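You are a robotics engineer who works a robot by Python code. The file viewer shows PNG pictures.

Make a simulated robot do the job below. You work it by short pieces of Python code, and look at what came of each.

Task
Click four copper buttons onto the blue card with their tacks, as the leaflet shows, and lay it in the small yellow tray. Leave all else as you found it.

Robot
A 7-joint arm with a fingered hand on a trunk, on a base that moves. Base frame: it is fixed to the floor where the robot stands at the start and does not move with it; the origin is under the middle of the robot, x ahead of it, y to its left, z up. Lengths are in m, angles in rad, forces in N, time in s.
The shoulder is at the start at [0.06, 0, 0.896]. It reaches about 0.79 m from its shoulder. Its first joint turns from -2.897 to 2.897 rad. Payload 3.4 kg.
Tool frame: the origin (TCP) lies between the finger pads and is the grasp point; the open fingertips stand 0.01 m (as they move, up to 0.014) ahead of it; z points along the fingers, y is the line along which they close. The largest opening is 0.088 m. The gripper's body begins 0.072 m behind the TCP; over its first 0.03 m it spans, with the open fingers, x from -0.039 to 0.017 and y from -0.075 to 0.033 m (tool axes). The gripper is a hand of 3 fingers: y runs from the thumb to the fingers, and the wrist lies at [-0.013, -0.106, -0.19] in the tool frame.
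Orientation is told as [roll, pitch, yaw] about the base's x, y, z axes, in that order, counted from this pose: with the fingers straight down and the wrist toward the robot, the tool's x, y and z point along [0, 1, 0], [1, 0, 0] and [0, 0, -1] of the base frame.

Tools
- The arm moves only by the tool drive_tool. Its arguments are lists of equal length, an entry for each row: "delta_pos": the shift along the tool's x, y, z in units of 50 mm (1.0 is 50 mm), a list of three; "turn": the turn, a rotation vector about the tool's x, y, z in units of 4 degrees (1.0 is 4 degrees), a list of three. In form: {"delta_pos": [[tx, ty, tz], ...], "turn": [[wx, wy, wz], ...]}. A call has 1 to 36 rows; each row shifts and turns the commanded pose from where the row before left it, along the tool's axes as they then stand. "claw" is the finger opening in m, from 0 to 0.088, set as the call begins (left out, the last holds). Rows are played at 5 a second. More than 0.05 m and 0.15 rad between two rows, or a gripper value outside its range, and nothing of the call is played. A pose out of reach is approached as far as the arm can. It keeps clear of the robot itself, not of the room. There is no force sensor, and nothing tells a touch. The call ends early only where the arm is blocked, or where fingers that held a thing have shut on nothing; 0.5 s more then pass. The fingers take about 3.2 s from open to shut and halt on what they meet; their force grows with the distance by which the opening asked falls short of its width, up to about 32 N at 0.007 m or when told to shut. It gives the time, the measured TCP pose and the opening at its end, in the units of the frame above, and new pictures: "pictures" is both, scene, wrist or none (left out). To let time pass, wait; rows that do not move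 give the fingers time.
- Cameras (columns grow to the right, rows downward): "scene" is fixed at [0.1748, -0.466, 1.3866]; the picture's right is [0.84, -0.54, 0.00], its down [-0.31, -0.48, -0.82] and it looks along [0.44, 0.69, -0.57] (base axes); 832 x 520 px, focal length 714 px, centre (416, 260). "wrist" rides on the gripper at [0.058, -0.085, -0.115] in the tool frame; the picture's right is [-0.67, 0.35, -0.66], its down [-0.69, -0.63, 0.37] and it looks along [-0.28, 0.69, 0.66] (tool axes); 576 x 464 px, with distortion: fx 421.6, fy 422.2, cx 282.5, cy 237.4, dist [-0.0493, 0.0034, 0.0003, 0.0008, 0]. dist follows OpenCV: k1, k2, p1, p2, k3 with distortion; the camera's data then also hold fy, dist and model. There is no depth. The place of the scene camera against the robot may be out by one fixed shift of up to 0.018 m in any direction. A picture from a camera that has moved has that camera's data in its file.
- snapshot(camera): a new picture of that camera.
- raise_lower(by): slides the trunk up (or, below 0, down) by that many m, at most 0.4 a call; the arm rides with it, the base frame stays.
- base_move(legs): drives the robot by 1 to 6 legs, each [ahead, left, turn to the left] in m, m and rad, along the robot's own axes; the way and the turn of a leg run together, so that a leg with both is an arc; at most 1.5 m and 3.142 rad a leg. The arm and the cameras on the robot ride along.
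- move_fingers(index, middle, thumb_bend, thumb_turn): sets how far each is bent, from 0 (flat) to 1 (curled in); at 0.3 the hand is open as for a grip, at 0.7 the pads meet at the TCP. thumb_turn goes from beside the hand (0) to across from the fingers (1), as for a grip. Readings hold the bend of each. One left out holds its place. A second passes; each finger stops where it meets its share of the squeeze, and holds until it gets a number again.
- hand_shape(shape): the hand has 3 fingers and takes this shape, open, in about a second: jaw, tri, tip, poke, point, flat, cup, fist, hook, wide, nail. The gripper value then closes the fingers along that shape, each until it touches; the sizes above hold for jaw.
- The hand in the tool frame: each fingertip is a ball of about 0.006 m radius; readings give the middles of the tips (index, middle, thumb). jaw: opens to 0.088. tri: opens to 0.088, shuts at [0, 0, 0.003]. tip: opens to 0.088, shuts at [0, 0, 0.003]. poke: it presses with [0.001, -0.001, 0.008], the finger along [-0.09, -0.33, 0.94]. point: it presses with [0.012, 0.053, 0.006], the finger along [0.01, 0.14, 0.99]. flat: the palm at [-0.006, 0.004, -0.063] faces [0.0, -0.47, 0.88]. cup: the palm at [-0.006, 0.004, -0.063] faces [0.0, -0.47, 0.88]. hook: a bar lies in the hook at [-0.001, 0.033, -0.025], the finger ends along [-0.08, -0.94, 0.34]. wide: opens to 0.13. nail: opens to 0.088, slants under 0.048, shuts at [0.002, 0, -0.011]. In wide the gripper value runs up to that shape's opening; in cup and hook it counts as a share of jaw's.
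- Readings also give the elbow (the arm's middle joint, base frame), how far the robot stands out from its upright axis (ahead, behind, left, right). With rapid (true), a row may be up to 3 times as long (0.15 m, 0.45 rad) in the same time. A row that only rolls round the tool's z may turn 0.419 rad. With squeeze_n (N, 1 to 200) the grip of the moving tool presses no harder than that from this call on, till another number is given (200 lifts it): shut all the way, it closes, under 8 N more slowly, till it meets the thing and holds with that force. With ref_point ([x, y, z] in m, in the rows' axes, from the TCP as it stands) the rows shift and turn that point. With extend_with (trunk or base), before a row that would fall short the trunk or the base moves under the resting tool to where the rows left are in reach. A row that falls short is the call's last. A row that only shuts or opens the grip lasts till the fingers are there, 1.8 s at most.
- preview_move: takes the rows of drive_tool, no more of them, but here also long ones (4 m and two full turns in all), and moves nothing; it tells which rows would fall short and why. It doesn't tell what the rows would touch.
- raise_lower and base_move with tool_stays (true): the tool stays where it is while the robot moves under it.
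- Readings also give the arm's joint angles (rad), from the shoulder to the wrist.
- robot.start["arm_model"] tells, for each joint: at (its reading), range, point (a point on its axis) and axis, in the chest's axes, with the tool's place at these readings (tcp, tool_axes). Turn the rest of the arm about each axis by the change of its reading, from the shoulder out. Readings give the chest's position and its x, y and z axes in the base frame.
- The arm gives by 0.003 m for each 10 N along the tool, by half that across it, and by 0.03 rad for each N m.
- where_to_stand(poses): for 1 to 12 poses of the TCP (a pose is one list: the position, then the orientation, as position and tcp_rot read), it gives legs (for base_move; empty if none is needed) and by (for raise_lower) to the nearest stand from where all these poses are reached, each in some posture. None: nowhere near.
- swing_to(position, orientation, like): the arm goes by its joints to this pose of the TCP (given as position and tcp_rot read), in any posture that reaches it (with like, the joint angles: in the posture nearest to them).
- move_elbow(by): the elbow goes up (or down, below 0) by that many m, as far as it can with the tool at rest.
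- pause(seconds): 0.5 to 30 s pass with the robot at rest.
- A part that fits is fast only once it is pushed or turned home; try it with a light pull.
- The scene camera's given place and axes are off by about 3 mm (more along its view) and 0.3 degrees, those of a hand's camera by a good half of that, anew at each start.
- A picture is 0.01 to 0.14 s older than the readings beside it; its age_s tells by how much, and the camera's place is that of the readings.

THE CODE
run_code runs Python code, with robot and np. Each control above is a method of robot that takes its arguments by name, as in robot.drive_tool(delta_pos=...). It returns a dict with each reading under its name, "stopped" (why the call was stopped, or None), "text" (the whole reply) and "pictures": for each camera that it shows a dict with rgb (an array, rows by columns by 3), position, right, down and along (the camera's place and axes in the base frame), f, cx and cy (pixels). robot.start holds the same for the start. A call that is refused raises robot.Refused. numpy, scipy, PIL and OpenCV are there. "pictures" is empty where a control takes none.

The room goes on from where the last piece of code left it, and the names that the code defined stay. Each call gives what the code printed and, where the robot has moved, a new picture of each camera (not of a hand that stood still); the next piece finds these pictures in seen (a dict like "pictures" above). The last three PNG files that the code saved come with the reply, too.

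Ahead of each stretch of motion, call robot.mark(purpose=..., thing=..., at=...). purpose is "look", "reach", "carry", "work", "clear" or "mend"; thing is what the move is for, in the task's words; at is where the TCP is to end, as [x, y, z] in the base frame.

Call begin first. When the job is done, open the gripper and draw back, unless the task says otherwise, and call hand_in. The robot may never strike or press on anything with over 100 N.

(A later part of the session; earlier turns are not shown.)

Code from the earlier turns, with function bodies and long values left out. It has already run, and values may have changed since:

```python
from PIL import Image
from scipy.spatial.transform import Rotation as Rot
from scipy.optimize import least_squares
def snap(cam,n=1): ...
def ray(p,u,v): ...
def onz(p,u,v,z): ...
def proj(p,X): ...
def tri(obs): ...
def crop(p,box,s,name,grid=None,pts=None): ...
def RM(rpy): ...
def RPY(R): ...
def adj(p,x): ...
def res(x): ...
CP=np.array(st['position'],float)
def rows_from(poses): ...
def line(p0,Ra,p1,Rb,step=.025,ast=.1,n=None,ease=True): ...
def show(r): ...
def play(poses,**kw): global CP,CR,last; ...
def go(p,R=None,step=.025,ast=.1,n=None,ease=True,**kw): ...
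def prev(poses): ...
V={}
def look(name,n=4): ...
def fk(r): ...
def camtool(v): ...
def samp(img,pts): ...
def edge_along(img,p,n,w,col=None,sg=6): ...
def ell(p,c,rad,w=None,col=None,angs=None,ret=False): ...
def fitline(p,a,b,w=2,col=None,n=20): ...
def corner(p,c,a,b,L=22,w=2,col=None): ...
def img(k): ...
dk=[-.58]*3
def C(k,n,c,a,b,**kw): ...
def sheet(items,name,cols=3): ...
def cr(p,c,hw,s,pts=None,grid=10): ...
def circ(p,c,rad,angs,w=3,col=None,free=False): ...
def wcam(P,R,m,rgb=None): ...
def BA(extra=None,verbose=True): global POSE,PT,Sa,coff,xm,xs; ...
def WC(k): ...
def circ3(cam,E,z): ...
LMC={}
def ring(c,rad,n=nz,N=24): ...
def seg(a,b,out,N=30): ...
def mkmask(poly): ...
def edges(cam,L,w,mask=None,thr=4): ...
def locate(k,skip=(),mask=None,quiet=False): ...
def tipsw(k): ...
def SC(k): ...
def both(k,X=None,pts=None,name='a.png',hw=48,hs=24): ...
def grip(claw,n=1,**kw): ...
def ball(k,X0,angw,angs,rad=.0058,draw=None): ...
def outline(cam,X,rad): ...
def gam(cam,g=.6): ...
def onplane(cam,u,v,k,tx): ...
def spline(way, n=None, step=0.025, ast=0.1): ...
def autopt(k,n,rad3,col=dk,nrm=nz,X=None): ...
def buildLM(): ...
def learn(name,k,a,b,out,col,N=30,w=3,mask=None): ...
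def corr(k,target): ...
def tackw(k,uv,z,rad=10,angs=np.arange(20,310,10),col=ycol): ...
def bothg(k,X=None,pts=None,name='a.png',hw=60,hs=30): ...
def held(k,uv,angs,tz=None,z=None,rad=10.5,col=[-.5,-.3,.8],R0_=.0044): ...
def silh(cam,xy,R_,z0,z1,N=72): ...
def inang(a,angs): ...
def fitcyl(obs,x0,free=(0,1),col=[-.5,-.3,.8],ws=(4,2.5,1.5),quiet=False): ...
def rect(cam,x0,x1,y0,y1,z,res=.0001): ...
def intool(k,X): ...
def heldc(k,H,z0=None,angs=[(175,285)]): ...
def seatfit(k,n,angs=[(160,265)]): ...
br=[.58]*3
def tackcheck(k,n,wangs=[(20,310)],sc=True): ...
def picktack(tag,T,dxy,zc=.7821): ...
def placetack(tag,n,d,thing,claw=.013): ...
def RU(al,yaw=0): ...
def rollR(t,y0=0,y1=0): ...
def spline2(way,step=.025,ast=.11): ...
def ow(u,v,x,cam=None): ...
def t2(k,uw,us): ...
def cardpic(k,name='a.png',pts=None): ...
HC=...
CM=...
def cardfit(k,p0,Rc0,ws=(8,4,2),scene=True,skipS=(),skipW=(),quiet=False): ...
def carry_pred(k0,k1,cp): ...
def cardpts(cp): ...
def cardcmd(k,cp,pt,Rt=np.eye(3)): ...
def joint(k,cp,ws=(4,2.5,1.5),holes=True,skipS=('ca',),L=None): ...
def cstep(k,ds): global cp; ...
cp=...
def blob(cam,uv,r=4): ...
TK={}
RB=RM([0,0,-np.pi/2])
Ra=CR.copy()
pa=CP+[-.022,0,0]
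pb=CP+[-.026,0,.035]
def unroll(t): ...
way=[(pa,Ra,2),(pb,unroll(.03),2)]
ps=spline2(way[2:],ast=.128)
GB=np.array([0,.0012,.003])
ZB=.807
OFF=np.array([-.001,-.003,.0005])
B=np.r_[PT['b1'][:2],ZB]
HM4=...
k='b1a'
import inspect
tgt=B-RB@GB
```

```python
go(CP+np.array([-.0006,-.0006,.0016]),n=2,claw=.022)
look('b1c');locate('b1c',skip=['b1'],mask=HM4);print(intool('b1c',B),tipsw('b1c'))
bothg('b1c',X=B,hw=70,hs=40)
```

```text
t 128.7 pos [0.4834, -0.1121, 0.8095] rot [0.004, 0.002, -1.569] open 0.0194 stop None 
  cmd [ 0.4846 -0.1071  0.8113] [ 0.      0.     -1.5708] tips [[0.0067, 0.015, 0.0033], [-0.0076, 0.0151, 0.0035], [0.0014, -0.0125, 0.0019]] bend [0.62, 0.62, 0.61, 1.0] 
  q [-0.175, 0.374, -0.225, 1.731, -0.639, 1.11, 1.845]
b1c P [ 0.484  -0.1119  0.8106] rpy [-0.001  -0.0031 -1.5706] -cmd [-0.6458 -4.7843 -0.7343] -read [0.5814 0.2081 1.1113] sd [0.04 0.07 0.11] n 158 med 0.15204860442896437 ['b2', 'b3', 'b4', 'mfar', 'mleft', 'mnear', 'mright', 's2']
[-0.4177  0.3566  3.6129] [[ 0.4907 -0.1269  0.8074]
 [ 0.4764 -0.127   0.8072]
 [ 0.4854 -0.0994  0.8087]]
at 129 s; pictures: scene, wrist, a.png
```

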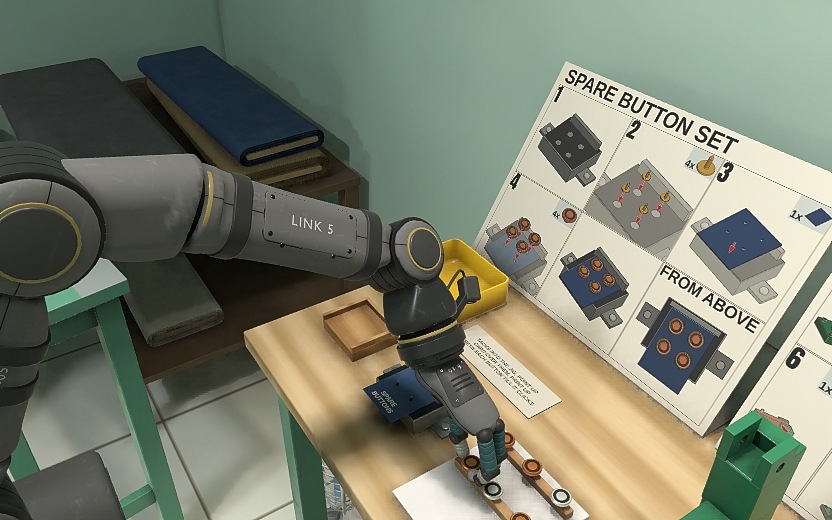

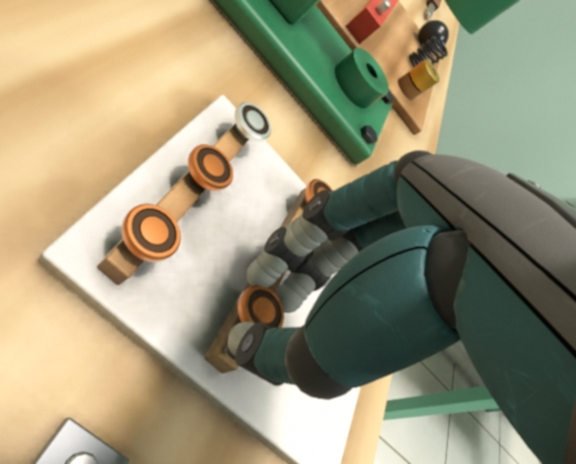

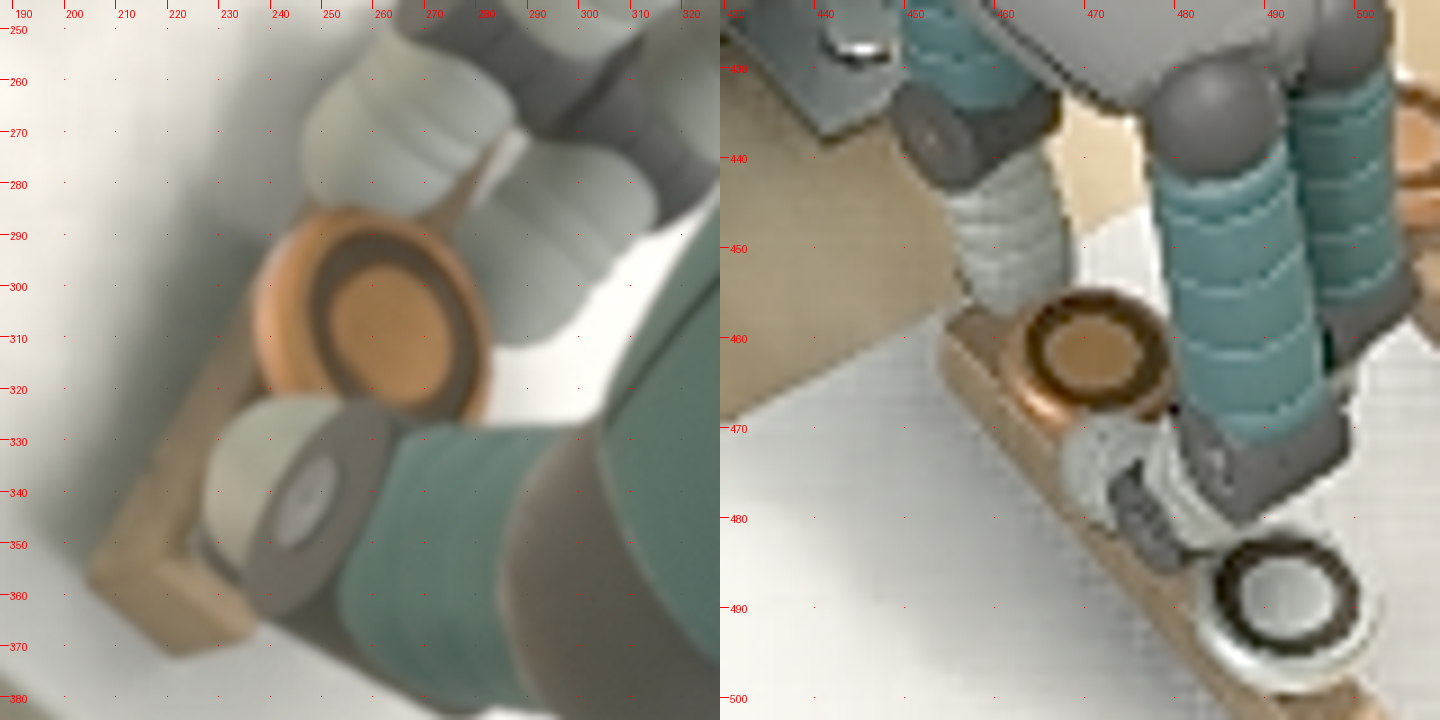

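```python
r=robot.snapshot(camera='wrist');print(r['text'])
k='b1c'
print(dk,br)
for k in ['b1a','b1b','b1c']:
    a=fitcyl([(WC(k),[(130,410)])],[B[0],B[1],.0049,.8089,0],free=(0,1,2),col=dk)
    b=fitcyl([(SC(k),[(0,360)])],[B[0],B[1],.0049,.8089,0],free=(0,1,2),col=dk)
    b=fitcyl([(SC(k),[(0,360)])],[.4821,-.1496,.0049,.8089,0],free=(0,1,2),col=dk)
bothg('b1c',X=B,hw=70,hs=40,pts=np.r_[tipsw('b1c'),ring(B,.0097)[0]])
```

```text
taken
[-0.58, -0.58, -0.58] [0.58, 0.58, 0.58]
cyl [ 483.65 -111.87    5.11  808.9     0.  ] med 0.16 53
cyl [ 483.22 -112.36    5.24  808.9     0.  ] med 0.08 72
cyl [ 481.9  -149.83    5.1   808.9     0.  ] med 0.12 72
cyl [ 483.62 -111.81    5.13  808.9     0.  ] med 0.23 53
cyl [ 483.21 -112.24    5.16  808.9     0.  ] med 0.1 72
cyl [ 481.53 -146.59    5.51  808.9     0.  ] med 0.25 63
cyl [ 482.98 -114.32    5.25  808.9     0.  ] med 0.18 53
cyl [ 484.04 -112.94    5.24  808.9     0.  ] med 0.09 72
cyl [ 482.08 -150.25    5.12  808.9     0.  ] med 0.11 72
at 129 s; pictures: a.png
```

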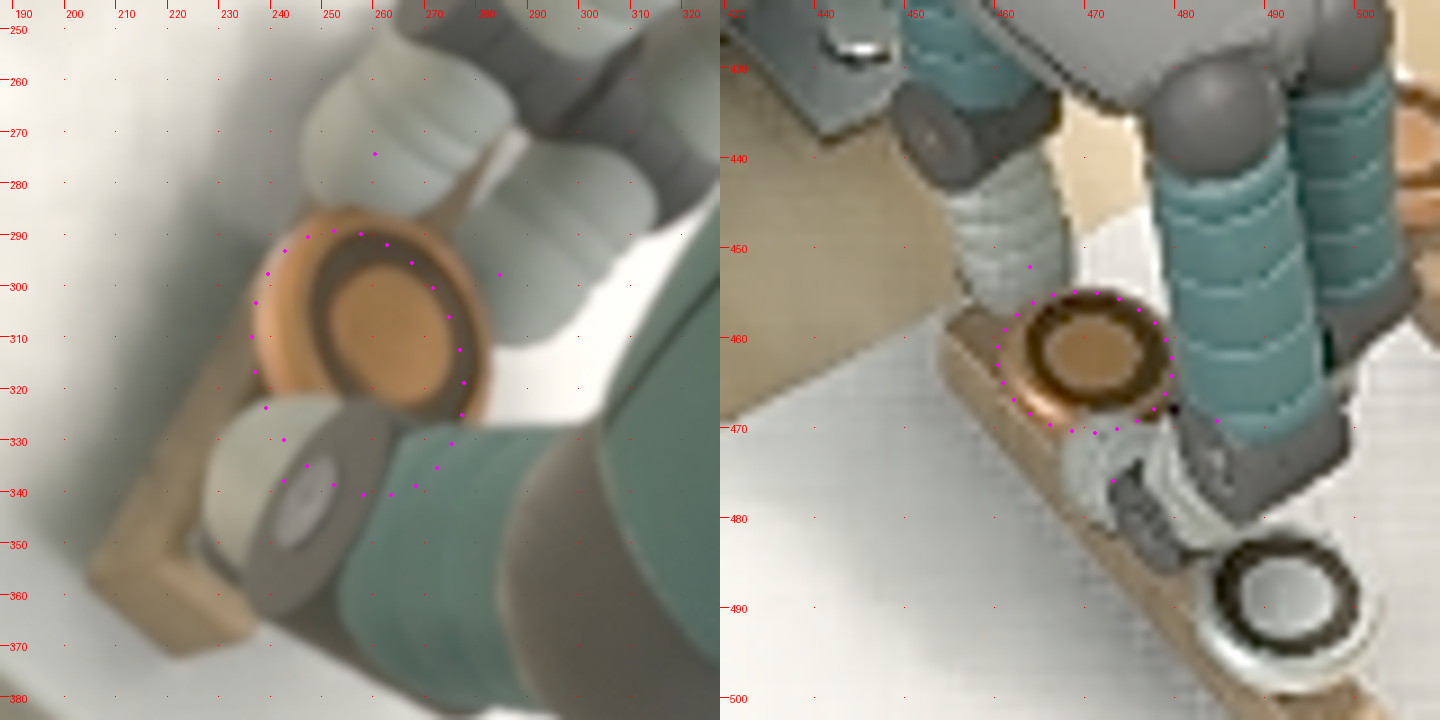

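```python
def nrm(t): return Rot.from_rotvec([t[0],t[1],0]).as_matrix()[:,2]
def fitbtn(obs,c0,free=(0,1,2,3,4),t0=(0,0),ws=(4,2.5,1.5),quiet=False,rad=None):
    # x: centre of top disc(3), tilt(2), then radii per cam
    x=np.r_[c0,t0,np.tile([.0051,.0077],len(obs))].astype(float);free=list(free)+list(range(5,len(x)))
    for w in ws:
        EE=[]
        for ci,(cam,angs) in enumerate(obs):
            for j,col in enumerate((dk,br)):
                Xr,D,T=ring(x[:3],x[5+2*ci+j],nrm(x[3:5]),48)
                u=proj(cam,Xr)-proj(cam,x[:3]);a=np.degrees(np.arctan2(u[:,1],u[:,0]))%360
                for i in np.where(inang(a,angs[j]))[0]:
                    E=edges(cam,{'t':(Xr[[i,i]],D[[i,i]],T[[i,i]],col)},w if 'dist' in cam else max(w/2.2,1),thr=1)
                    if E: EE.append((ci,j,i,E[0][2],E[0][3]))
        def f(y):
            z=x.copy();z[free]=y
            U={(ci,j):proj(obs[ci][0],ring(z[:3],z[5+2*ci+j],nrm(z[3:5]),48)[0]) for ci in range(len(obs)) for j in (0,1)}
            return np.array([(U[ci,j][i]-u)@n for ci,j,i,u,n in EE])
        s=least_squares(f,x[free],loss='cauchy',f_scale=.3,x_scale=.001);x[free]=s.x
    if not quiet: print('btn c',(x[:3]*1e3).round(2),'tilt deg',np.degrees(x[3:5]).round(1),'r',(x[5:]*1e3).round(2),'med',np.median(np.abs(s.fun)).round(2),len(EE))
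    return x
ALL=[[(0,360)],[(0,360)]]
WA=[[(110,430)],[(150,410)]]
for k in ['b1a','b1b','b1c']:
    c0=np.array([B[0],B[1],.8089])+(np.array([0,-.0014,.0013]) if k=='b1c' else 0)
    print(k)
    x=fitbtn([(WC(k),WA),(SC(k),[[(0,360)],[(30,320)]])],c0)
    fitbtn([(WC(k),WA)],x[:3],free=(0,1,3,4))
    fitbtn([(SC(k),[[(0,360)],[(30,320)]])],x[:3],free=(0,1,3,4))
    print(intool(k,x[:3]))
```

```text
b1a
btn c [ 483.42 -112.19  808.73] tilt deg [ 0.3 -0.3] r [4.98 7.99 5.23 8.16] med 0.17 161
btn c [ 483.5  -112.18  808.73] tilt deg [-0.9  2.8] r [4.91 7.92] med 0.17 76
btn c [ 483.4  -112.09  808.73] tilt deg [ 4.5 -5.4] r [5.03 7.86] med 0.13 85
[ 0.529  -0.4414 11.0198]
b1b
btn c [ 483.44 -112.08  808.75] tilt deg [-0.1 -1.1] r [5.04 7.95 5.12 8.06] med 0.15 159
btn c [ 483.48 -112.1   808.75] tilt deg [-0.2  0.3] r [5.01 7.91] med 0.13 75
btn c [ 483.41 -112.    808.75] tilt deg [ 1.7 -8.4] r [4.99 7.79] med 0.14 86
[-0.9275  1.9672 -0.413 ]
b1c
btn c [ 483.55 -113.78  810.09] tilt deg [2.2 1.7] r [4.99 7.93 5.2  8.08] med 0.15 160
btn c [ 483.58 -113.82  810.09] tilt deg [2.3 2.7] r [4.96 7.87] med 0.09 76
btn c [ 483.53 -113.67  810.09] tilt deg [ 2.1 -4.6] r [5.07 7.9 ] med 0.15 85
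[-0.4355  1.8848  0.5238]
at 129 s; pictures: none, as the robot has not moved
```

```python
grip(0.0,squeeze_n=12)
look('b1d');locate('b1d',skip=['b1'],mask=HM4)
SA=[[(0,360)],[(30,320)]]
x=fitbtn([(WC('b1d'),WA),(SC('b1d'),SA)],x[:3]);print(intool('b1d',x[:3]))
bothg('b1d',X=B,hw=70,hs=40)
```

```text
t 129.7 pos [0.4835, -0.1125, 0.8093] rot [0.004, 0.002, -1.569] open 0.0165 stop None 
  cmd [ 0.4846 -0.1071  0.8113] [ 0.      0.     -1.5708] tips [[0.0082, 0.0128, 0.0033], [-0.0074, 0.0139, 0.0031], [0.0012, -0.0124, 0.0036]] bend [0.64, 0.63, 0.63, 1.0] 
  q [-0.175, 0.374, -0.225, 1.731, -0.639, 1.108, 1.845]
b1d P [ 0.4841 -0.1124  0.8103] rpy [-0.0015 -0.0032 -1.571 ] -cmd [-0.5731 -5.2859 -1.0602] -read [0.5541 0.1065 0.9855] sd [0.04 0.07 0.11] n 157 med 0.17918418617065623 ['b2', 'b3', 'b4', 'mfar', 'mleft', 'mnear', 'mright', 's2']
btn c [ 483.5  -114.4   809.88] tilt deg [2.2 0.1] r [4.98 7.95 5.1  8.05] med 0.16 160
[-0.5543  2.0096  0.4161]
at 130 s; pictures: scene, wrist, a.png
```

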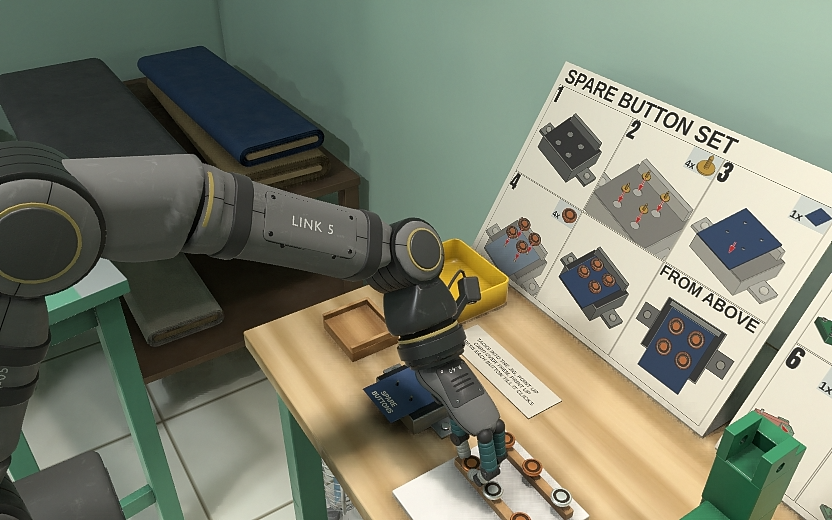

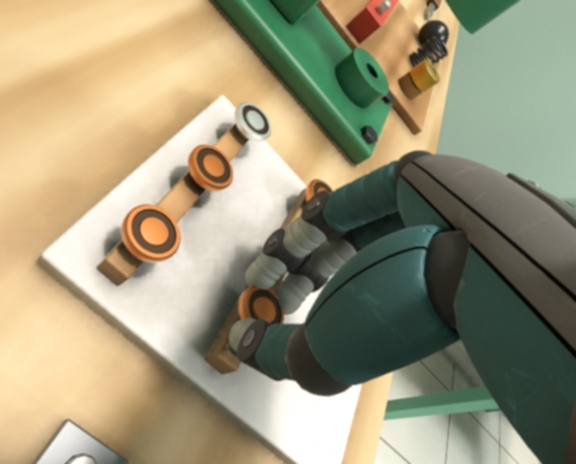

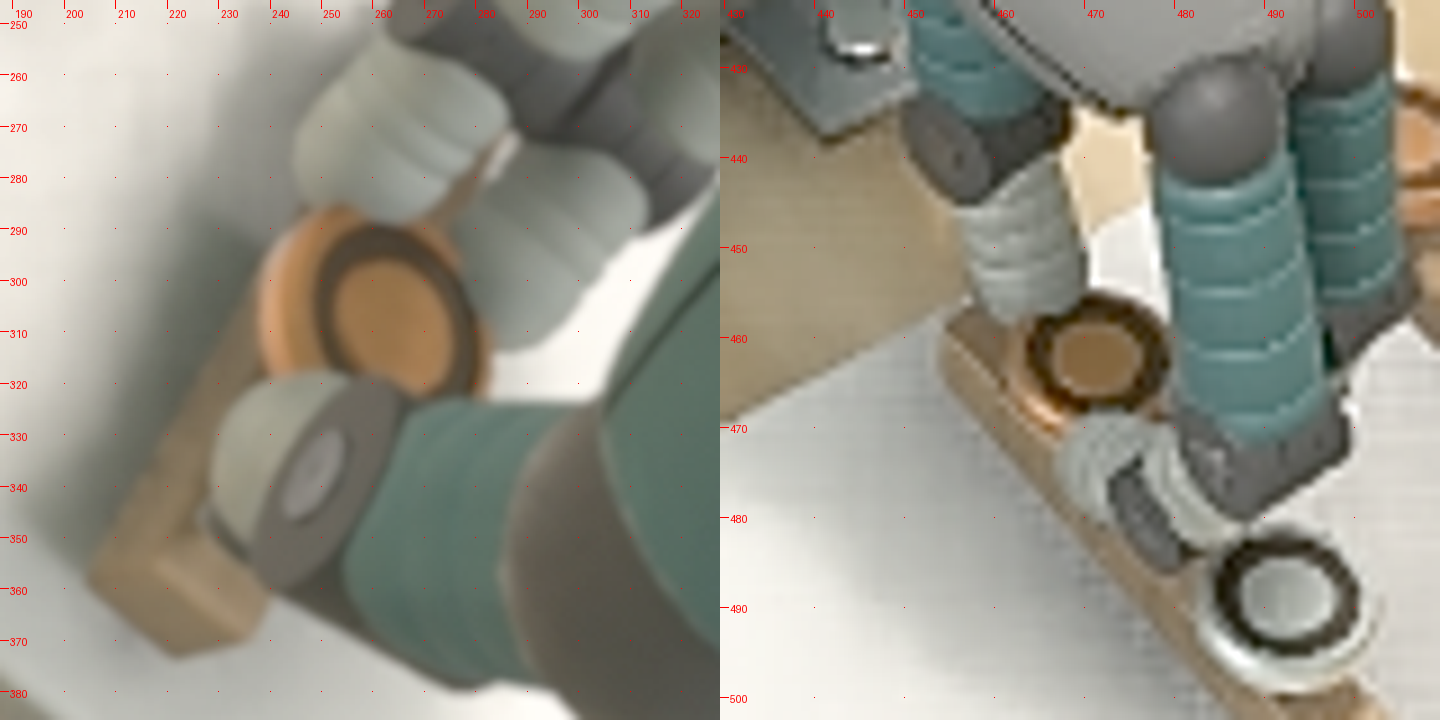

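```python
BT=intool('b1d',x[:3])/1e3
LMC.pop('b1',None)
OFF=np.array([-.0008,-.0036,-.0003])
def over(j,ztop): return np.r_[TK[j][:2],ztop]-RB@BT
t=over('j3',.8275)
robot.mark(purpose='carry',thing='first copper button',at=over('j3',.8165).tolist())
c=t-OFF
W=spline([(CP+[0,0,.014],RB,2),(CP+[.004,.018,.028],RB,1.5),(c+[-.003,-.018,.011],RB),(c,RB,2)])
play(W)
look('b1e');locate('b1e',mask=HM4)
x=fitbtn([(WC('b1e'),WA),(SC('b1e'),SA)],POSE['b1e'][0]+RB@BT);print(intool('b1e',x[:3]),(x[:3]-TK['j3'])*1e3)
bothg('b1e',X=TK['j3'],hw=90,hs=40,pts=np.array([np.r_[TK[j][:2],z] for j in TK for z in (.8058,.8123)]))
```

```text
t 132.2 pos [0.5102, -0.0043, 0.8277] rot [0.004, 0.001, -1.569] open 0.0161 stop None 
  cmd [ 0.5104 -0.0012  0.8282] [ 0.      0.     -1.5708] tips [[0.0082, 0.0128, 0.0033], [-0.008, 0.0131, 0.0024], [0.0012, -0.0124, 0.0036]] bend [0.64, 0.64, 0.63, 1.0] 
  q [-0.337, 0.478, -0.145, 1.508, -0.581, 1.346, 1.96]
b1e P [ 0.5097 -0.0048  0.8292] rpy [-0.0025 -0.0004 -1.5699] -cmd [-0.7235 -3.5738  1.0074] -read [-0.5375 -0.4507  1.5235] sd [0.11 0.17 0.26] n 198 med 0.1377116985013951 ['b2', 'b3', 'b4', 'la', 'lb', 'ld', 'mfar', 'mleft', 'mright', 's1', 's2']
btn c [508.81  -6.87 828.25] tilt deg [-2.2  2.7] r [5.13 7.99 5.07 7.89] med 0.23 158
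[-0.8495  2.1195  0.9773] [-0.2193 -0.0849 17.4244]
at 132 s; pictures: scene, wrist, a.png
```

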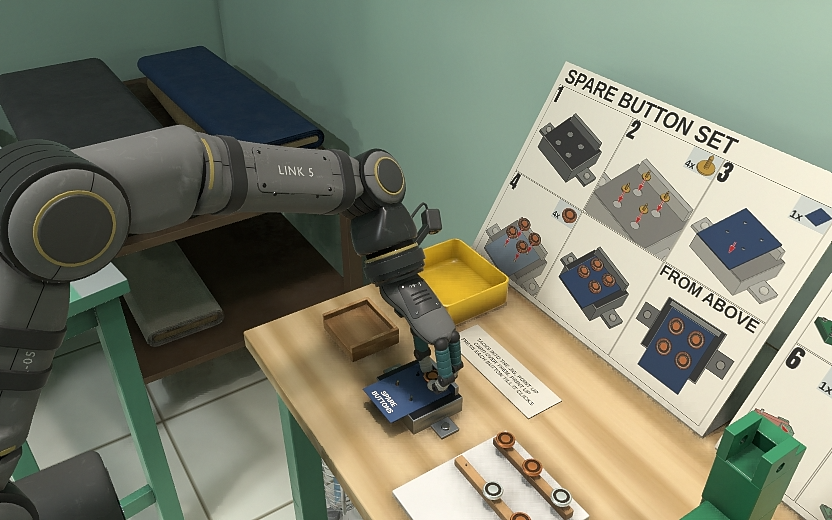

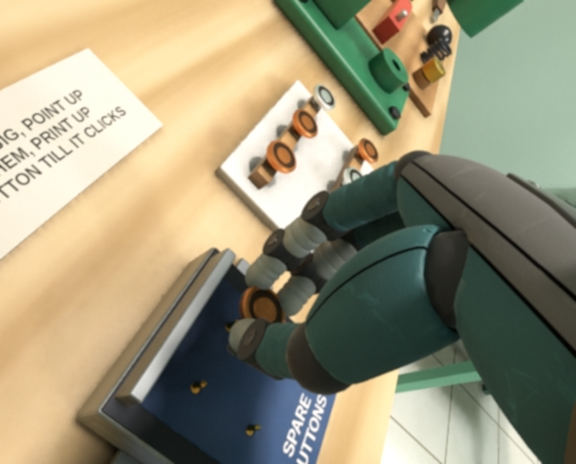

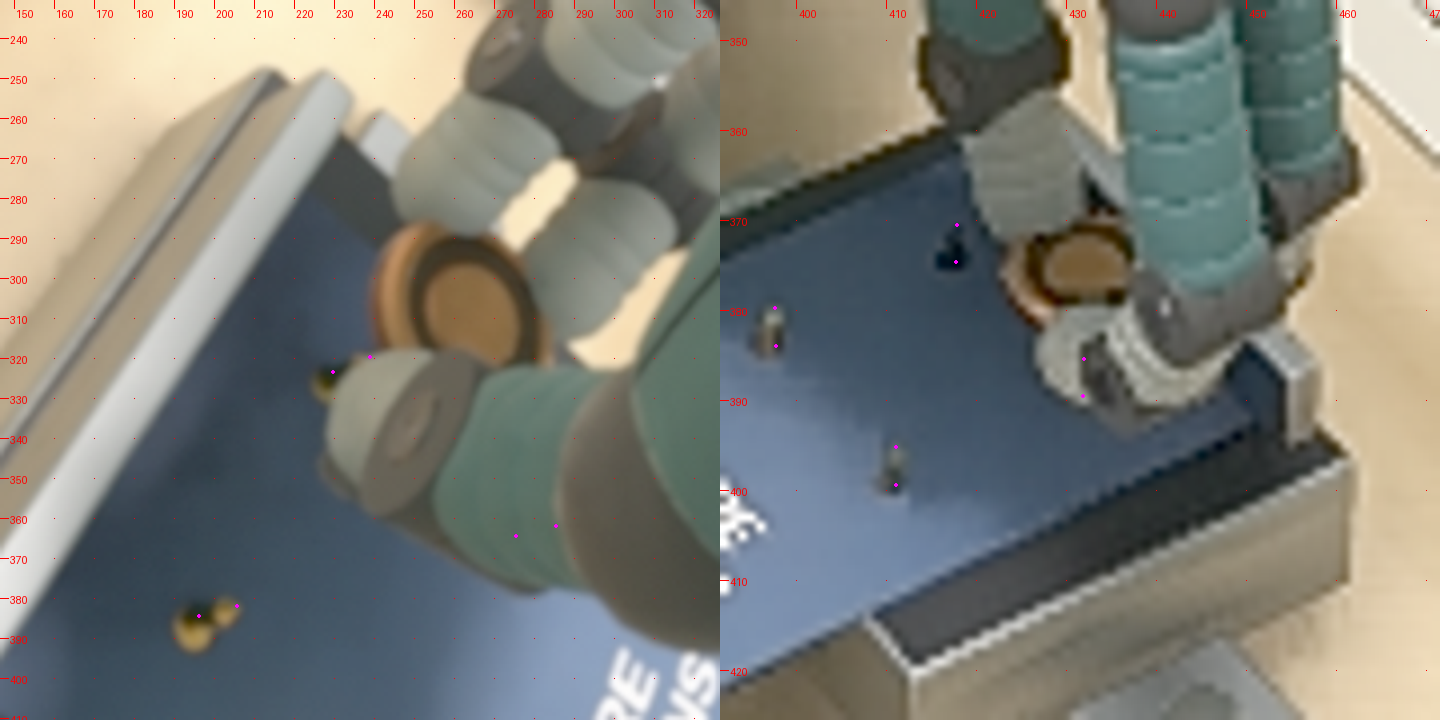

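```python
k='b1e'
ims=[]
for j in ['j1','j2','j3']:
    P=np.array([np.r_[TK[j][:2],z] for z in (.8058,.8108,.8123)])
    ims.append(cr(gam(WC(k)),proj(WC(k),P[1]),16,14,pts=proj(WC(k),np.r_[P,ring(np.r_[PT[j][:2],.8058],.0016,N=12)[0]]),grid=4))
sheet(ims,'a.png')
print({n:(LMC[n][0][[0,-1]].round(4).tolist()) for n in LMC if n[0] in 'f'})
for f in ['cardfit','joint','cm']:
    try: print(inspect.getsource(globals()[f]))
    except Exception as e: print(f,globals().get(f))
print(cp,CM.keys() if isinstance(CM,dict) else CM,HC)
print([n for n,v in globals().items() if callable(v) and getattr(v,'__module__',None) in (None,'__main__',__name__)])
crop(gam(WC(k)),(60,220,360,464),4,'b.png',grid=20)
```

```text
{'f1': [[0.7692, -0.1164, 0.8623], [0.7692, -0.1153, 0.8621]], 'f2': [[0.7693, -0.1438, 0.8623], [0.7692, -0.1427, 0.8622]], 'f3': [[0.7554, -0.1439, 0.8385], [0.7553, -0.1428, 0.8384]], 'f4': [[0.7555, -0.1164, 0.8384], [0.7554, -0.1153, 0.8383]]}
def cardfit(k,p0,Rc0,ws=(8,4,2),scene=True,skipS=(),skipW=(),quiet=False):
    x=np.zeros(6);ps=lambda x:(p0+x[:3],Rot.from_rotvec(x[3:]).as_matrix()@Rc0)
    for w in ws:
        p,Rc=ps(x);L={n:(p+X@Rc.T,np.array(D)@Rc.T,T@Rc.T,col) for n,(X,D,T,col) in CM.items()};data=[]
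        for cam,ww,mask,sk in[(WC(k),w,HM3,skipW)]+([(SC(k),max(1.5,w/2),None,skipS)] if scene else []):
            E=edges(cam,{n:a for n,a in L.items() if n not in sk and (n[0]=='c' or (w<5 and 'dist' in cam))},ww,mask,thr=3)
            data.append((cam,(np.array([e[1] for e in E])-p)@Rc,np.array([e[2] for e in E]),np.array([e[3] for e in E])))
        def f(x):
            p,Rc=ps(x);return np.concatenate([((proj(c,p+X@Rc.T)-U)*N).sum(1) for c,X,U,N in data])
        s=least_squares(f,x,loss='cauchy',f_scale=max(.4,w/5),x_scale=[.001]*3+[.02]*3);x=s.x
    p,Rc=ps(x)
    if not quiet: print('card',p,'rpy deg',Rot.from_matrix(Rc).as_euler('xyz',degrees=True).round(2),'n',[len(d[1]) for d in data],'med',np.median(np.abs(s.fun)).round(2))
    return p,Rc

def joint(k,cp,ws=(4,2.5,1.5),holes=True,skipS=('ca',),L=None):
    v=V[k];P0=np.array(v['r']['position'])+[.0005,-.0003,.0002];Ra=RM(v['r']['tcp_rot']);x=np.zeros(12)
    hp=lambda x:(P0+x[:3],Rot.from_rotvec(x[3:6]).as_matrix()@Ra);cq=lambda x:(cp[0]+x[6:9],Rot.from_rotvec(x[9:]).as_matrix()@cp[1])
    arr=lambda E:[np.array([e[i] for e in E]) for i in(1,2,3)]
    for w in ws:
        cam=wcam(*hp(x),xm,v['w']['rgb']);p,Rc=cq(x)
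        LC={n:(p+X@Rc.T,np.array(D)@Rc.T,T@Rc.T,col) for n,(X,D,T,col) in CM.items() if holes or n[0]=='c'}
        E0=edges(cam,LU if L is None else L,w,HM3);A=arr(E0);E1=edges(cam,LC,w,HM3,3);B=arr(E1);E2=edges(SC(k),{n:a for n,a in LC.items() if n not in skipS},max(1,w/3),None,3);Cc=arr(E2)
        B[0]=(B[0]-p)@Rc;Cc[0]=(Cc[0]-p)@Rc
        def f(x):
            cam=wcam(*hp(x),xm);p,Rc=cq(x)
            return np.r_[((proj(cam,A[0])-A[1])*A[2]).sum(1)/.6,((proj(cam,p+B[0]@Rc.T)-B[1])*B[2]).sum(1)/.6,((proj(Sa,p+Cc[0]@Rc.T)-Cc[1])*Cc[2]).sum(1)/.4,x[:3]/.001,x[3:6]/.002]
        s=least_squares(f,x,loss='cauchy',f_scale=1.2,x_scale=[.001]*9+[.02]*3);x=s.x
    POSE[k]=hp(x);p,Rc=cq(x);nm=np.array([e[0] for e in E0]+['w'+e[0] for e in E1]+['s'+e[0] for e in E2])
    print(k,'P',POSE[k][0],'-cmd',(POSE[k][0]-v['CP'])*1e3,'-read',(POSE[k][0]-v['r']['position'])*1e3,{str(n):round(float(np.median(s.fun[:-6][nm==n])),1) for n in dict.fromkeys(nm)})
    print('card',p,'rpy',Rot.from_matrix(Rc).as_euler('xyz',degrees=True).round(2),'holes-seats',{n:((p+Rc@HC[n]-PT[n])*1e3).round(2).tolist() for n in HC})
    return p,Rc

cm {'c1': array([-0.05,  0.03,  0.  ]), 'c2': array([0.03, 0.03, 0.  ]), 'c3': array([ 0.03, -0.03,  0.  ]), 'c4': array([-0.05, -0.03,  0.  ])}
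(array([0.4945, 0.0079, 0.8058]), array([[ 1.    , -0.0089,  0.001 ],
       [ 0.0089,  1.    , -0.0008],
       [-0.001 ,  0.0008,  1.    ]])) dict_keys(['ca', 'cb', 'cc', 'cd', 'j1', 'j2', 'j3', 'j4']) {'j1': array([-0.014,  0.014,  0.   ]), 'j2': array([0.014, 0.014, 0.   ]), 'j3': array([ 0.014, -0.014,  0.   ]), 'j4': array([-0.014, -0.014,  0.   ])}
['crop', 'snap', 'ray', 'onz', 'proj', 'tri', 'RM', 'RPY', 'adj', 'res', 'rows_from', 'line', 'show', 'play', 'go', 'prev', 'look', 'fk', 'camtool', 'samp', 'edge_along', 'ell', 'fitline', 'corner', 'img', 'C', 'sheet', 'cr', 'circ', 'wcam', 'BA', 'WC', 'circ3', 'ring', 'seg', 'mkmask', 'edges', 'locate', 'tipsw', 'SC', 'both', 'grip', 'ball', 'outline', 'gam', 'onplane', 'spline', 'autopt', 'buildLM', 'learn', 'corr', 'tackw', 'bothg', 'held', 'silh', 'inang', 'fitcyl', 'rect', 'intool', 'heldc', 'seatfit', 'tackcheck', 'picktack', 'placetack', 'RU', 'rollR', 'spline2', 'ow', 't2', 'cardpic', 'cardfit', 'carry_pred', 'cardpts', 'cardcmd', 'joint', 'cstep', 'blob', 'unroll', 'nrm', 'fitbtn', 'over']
at 132 s; pictures: a.png, b.png
```

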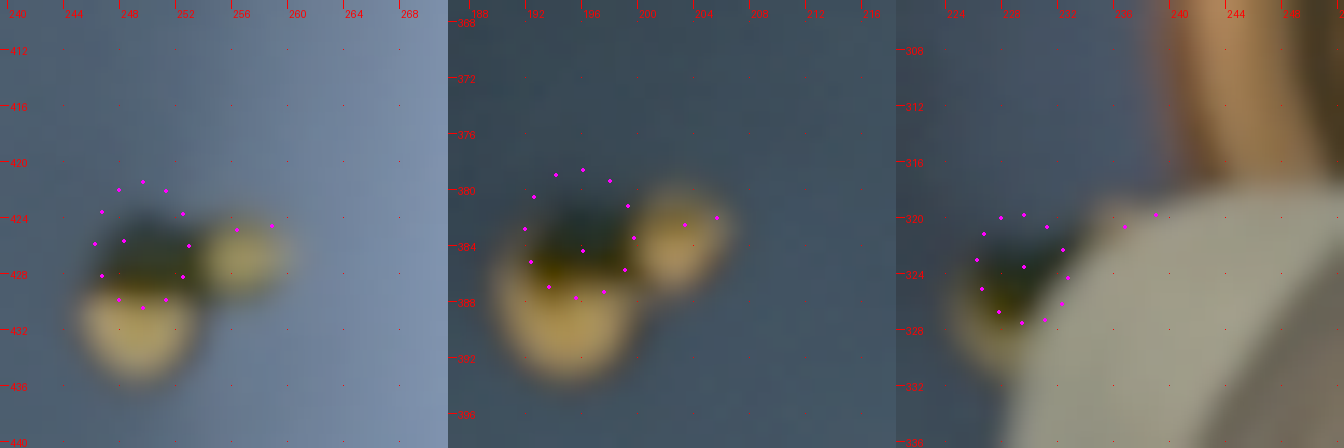

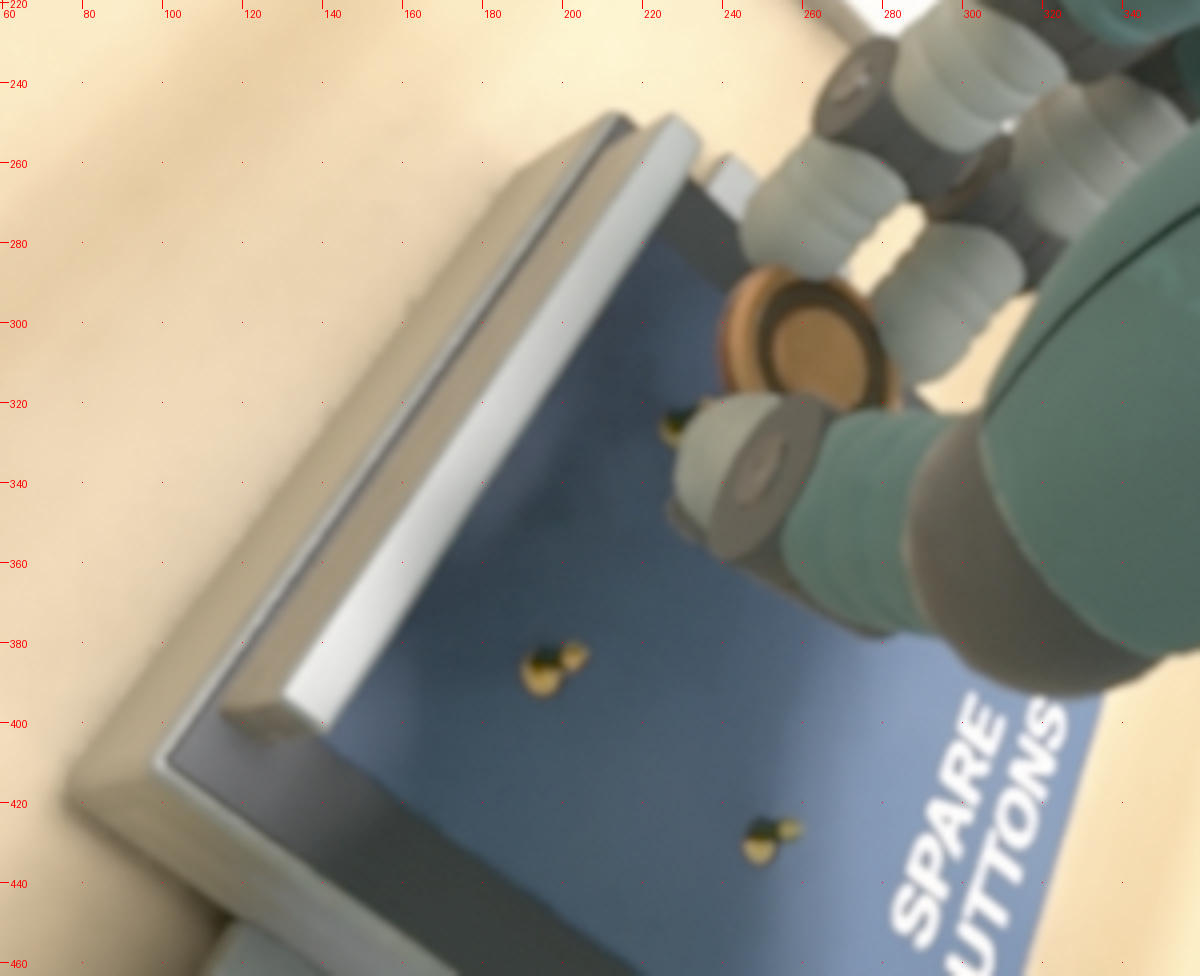

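```python
def tipblob(cam,j,rad=3.6):
    u=proj(cam,TK[j]);im=cam['rgb'].astype(float);Y=im[...,0]-im[...,2]*.6
    d=proj(cam,TK[j]+[0,0,.001])-u;d/=np.linalg.norm(d)
    for it in range(8):
        g=np.mgrid[-6:7,-6:7].reshape(2,-1).T+np.round(u).astype(int)
        if g.min()<0 or g[:,1].max()>=464: return None
        y=Y[g[:,1],g[:,0]];w=np.clip(y-np.percentile(y,30),0,None)*np.clip(rad+.5-np.linalg.norm(g-u,axis=1),0,1)
        u=(g*w[:,None]).sum(0)/w.sum()
    return u
def locate2(k,tk=(),skip=(),extra={},quiet=False,mask=None):
    v=V[k];P0=np.array(v['r']['position'])+[0,0,.0008];Ra=RM(v['r']['tcp_rot'])
    locate(k,skip=skip,mask=HM4 if mask is None else mask,quiet=True)
    x=np.r_[POSE[k][0]-P0,Rot.from_matrix(POSE[k][1]@Ra.T).as_rotvec()]
    ps=lambda x:(P0+x[:3],Rot.from_rotvec(x[3:]).as_matrix()@Ra)
    L={n:a for n,a in {**LMC,**extra}.items() if n not in skip}
    for w in(2.5,1.5):
        cam=wcam(*ps(x),xm,v['w']['rgb']);E=edges(cam,L,w,HM4 if mask is None else mask)
        X=np.array([e[1] for e in E]);U=np.array([e[2] for e in E]);N=np.array([e[3] for e in E])
        T={j:tipblob(cam,j) for j in tk};T={j:u for j,u in T.items() if u is not None}
        def f(x):
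            c=wcam(*ps(x),xm)
            return np.r_[((proj(c,X)-U)*N).sum(1)/.9,np.concatenate([np.tile((proj(c,TK[j])-u)/.7,25) for j,u in T.items()]+[[]]),x[:3]/.0007,x[3:]/.002]
        s=least_squares(f,x,loss='cauchy',f_scale=1.5,x_scale=.001);x=s.x
    POSE[k]=ps(x);nm=np.array([e[0] for e in E])
    if not quiet: print(k,'P',POSE[k][0],'rpy',RPY(POSE[k][1]),'-cmd',(POSE[k][0]-v['CP'])*1e3,'-read',(POSE[k][0]-v['r']['position'])*1e3,{str(n):round(float(np.median(s.fun[:len(E)][nm==n]))*.9,1) for n in dict.fromkeys(nm)},{j:(u-proj(WC(k),TK[j])).round(2) for j,u in T.items()})
p,Rc=cp
LCARD={n:(p+X@Rc.T,np.array(D)@Rc.T,T@Rc.T,col) for n,(X,D,T,col) in CM.items() if n[0]=='c'}
print({n:a[0][[0,-1]].round(4).tolist() for n,a in LCARD.items()})
print(tipblob(WC(k),'j1'),tipblob(WC(k),'j2'))
locate2(k,tk=['j1','j2'])
SA2=[[(60,300)],[(130,260)]]
x=fitbtn([(WC(k),WA),(SC(k),SA2)],POSE[k][0]+RB@BT);print(intool(k,x[:3]),(x[:3]-TK['j3'])*1e3)
x1=fitbtn([(WC(k),WA)],POSE[k][0]+POSE[k][1]@BT,free=(0,1,3,4));print(intool(k,x1[:3]),(x1[:3]-TK['j3'])*1e3)
bothg(k,X=TK['j3'],hw=120,hs=40,pts=np.r_[np.array([TK[j] for j in TK]),ring(x[:3],.0079)[0],np.concatenate([a[0] for a in LCARD.values()])])
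```

```text
{'ca': [[0.4443, 0.0338, 0.8059], [0.4448, -0.019, 0.8058]], 'cb': [[0.5243, 0.0345, 0.8058], [0.5248, -0.0183, 0.8058]], 'cc': [[0.4491, 0.0375, 0.8059], [0.5195, 0.0381, 0.8058]], 'cd': [[0.4496, -0.0225, 0.8058], [0.52, -0.0219, 0.8058]]}
[256.8887 426.959 ] [202.7375 384.1561]
b1e P [ 0.5095 -0.0056  0.8285] rpy [ 0.0011 -0.0013 -1.5694] -cmd [-0.9311 -4.4608  0.2757] -read [-0.7451 -1.3378  0.7918] {'b2': -0.1, 'b3': -0.0, 'b4': 0.4, 's1': -0.8, 's2': 0.1, 'la': -0.2, 'lb': 0.3, 'ld': -0.7, 'mfar': -0.0, 'mleft': -0.1, 'mright': 0.0} {'j1': array([0.25, 0.15]), 'j2': array([-0.34, -0.09])}
btn c [508.97  -7.19 828.24] tilt deg [-2.4  2.7] r [5.1  7.94 5.31 8.09] med 0.22 124
[-0.4912  1.5525  0.2527] [-0.0656 -0.4047 17.4157]
btn c [508.82  -7.82 828.08] tilt deg [1.9 4.1] r [4.9  7.81] med 0.21 76
[-0.6356  2.182   0.4162] [-0.209  -1.0346 17.2529]
at 132 s; pictures: a.png
```

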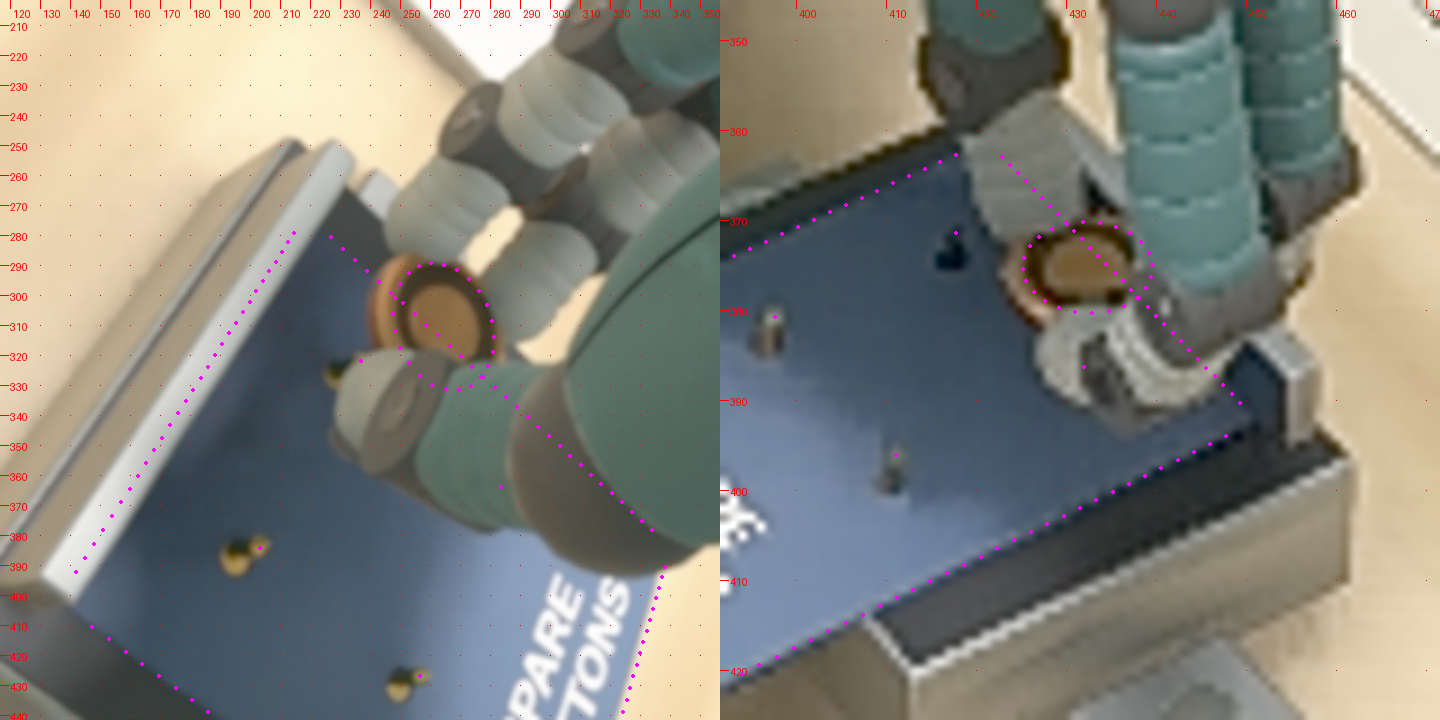

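```python
for n,(a,b,o,col) in dict(fe_in=([.526,-.022,.8165],[.526,.038,.8165],[-1,0,0],dk),cfront=([.4443,-.0,.8058],[.4443,.02,.8058],[-1,0,0],br)).items():
    learn(n,'b1e',a,b,o,col,mask=HM4)
learn('cleft','b1e',[.495,.038,.8058],[.519,.0381,.8058],[0,1,0],CM['cc'][3],mask=HM4)
def chk(k,j,tk,pic=True,skip=()):
    look(k);locate2(k,tk=tk,skip=skip)
    x=fitbtn([(WC(k),WA),(SC(k),SA2)],POSE[k][0]+POSE[k][1]@BT);print('  both: tool',intool(k,x[:3]).round(2),'vs tack',((x[:3]-TK[j])*1e3).round(2))
    x1=fitbtn([(WC(k),WA)],POSE[k][0]+POSE[k][1]@BT,free=(0,1,3,4));print('  wrist: tool',intool(k,x1[:3]).round(2),'vs tack',((x1[:3]-TK[j])*1e3).round(2),'px',proj(WC(k),x1[:3]).round(2))
    if pic: bothg(k,X=x[:3]-[0,0,.004],hw=70,hs=35)
    return x,x1
go(CP+[.0006,.0003,-.005],n=2)
chk('b1f','j3',['j1','j2']);
```

```text
fe_in [ 0.5259 -0.022   0.8165] [0.5261 0.038  0.8165] 80 0.03228947405752105
cfront [ 0.4454 -0.      0.8058] [0.4451 0.02   0.8058] 58 0.01819637130502826
cleft [0.495  0.0378 0.8058] [0.519  0.0381 0.8058] 80 0.04665521070928125
t 133.0 pos [0.5091, -0.0042, 0.8231] rot [0.004, 0.001, -1.569] open 0.0161 stop None 
  cmd [ 0.511  -0.0009  0.8232] [ 0.      0.     -1.5708] tips [[0.0082, 0.0128, 0.0033], [-0.008, 0.0131, 0.0024], [0.0012, -0.0124, 0.0036]] bend [0.64, 0.64, 0.63, 1.0] 
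  q [-0.339, 0.487, -0.145, 1.513, -0.581, 1.335, 1.969]
b1f P [ 0.5099 -0.0051  0.8234] rpy [ 0.0007 -0.0017 -1.5688] -cmd [-1.1019 -4.2432  0.1692] -read [ 0.7841 -0.9202  0.2853] {'b2': -0.2, 'b3': -0.0, 'b4': 0.4, 's1': -0.8, 's2': 0.1, 'la': -0.3, 'lb': 0.4, 'ld': -0.7, 'mfar': -0.1, 'mleft': -0.1, 'mright': -0.1, 'fe_in': -0.1, 'cfront': -0.0, 'cleft': -0.1} {'j1': array([0.14, 0.38]), 'j2': array([-0.24, -0.44])}
btn c [509.43  -6.57 823.24] tilt deg [-2.7  2.5] r [5.1  7.93 5.19 7.96] med 0.18 124
  both: tool [-0.46  1.45  0.15] vs tack [ 0.4   0.21 12.41]
btn c [509.4   -6.87 822.97] tilt deg [-2.3  5. ] r [5.03 7.84] med 0.17 76
  wrist: tool [-0.49  1.75  0.42] vs tack [ 0.37 -0.08 12.15] px [264.76 309.76]
at 133 s; pictures: scene, wrist, a.png
```

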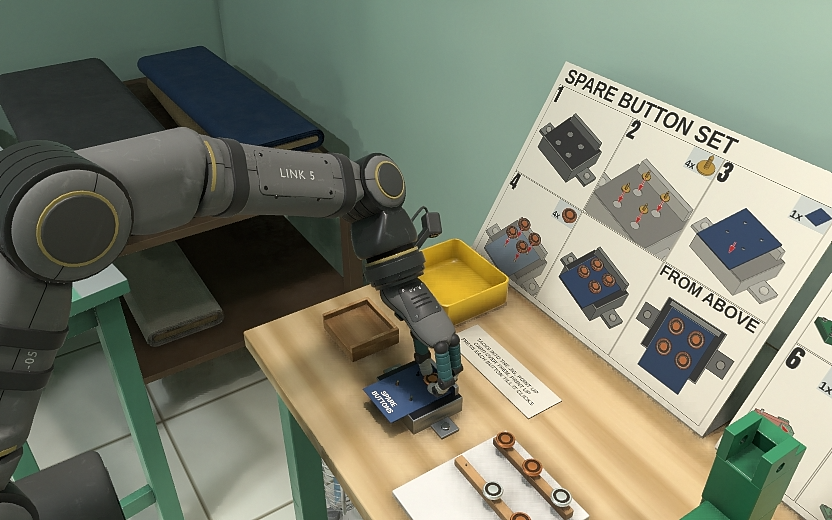

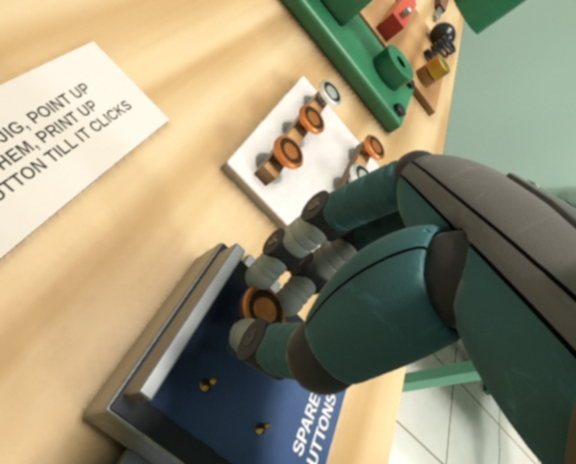

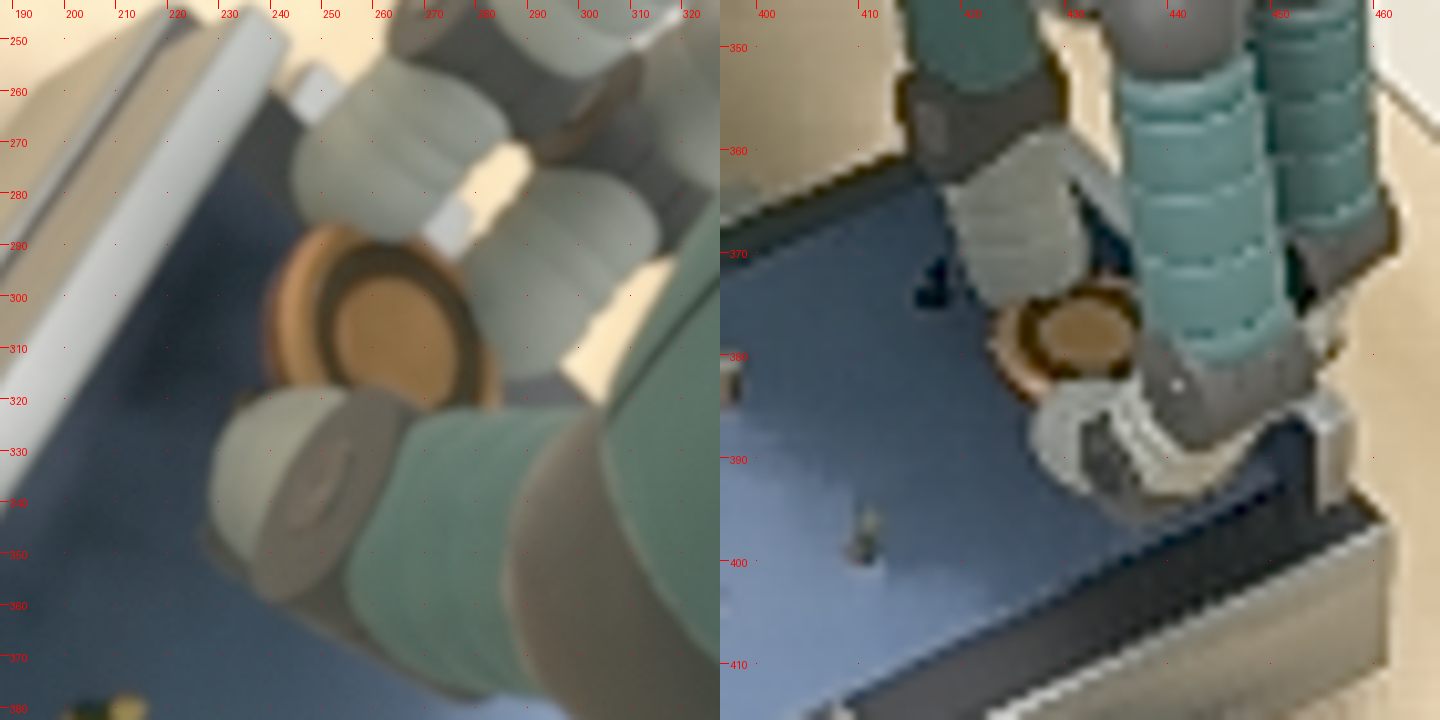

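```python
go(CP+[0,0,-.0045],n=3)
chk('b1g','j3',['j1','j2']);
```

```text
t 134.0 pos [0.5109, -0.0049, 0.8188] rot [0.004, 0.001, -1.569] open 0.0161 stop None 
  cmd [ 0.511  -0.0009  0.8187] [ 0.      0.     -1.5708] tips [[0.0082, 0.0128, 0.0033], [-0.008, 0.0131, 0.0024], [0.0012, -0.0124, 0.0036]] bend [0.64, 0.64, 0.63, 1.0] 
  q [-0.339, 0.494, -0.145, 1.52, -0.583, 1.325, 1.976]
b1g P [ 0.5102 -0.0053  0.8188] rpy [ 0.0003 -0.0014 -1.5693] -cmd [-0.8353 -4.4363  0.0565] -read [-0.7494 -0.4132 -0.0274] {'b2': -0.2, 'b3': -0.0, 'b4': 0.4, 's1': -0.7, 's2': 0.1, 'la': -0.1, 'lb': 0.4, 'ld': -0.6, 'mfar': -0.0, 'mleft': -0.1, 'mright': -0.0, 'fe_in': -0.0, 'cfront': -0.0, 'cleft': -0.1} {'j1': array([0.08, 0.33]), 'j2': array([-0.11, -0.27])}
btn c [509.62  -7.18 818.75] tilt deg [1.5 2.5] r [4.91 7.78 5.11 8.23] med 0.13 125
  both: tool [-0.54  1.86  0.03] vs tack [ 0.58 -0.39  7.92]
btn c [509.47  -7.51 818.36] tilt deg [1.6 3.2] r [4.9  7.76] med 0.13 76
  wrist: tool [-0.68  2.19  0.42] vs tack [ 0.44 -0.72  7.53] px [265.58 309.2 ]
at 134 s; pictures: scene, wrist, a.png
```

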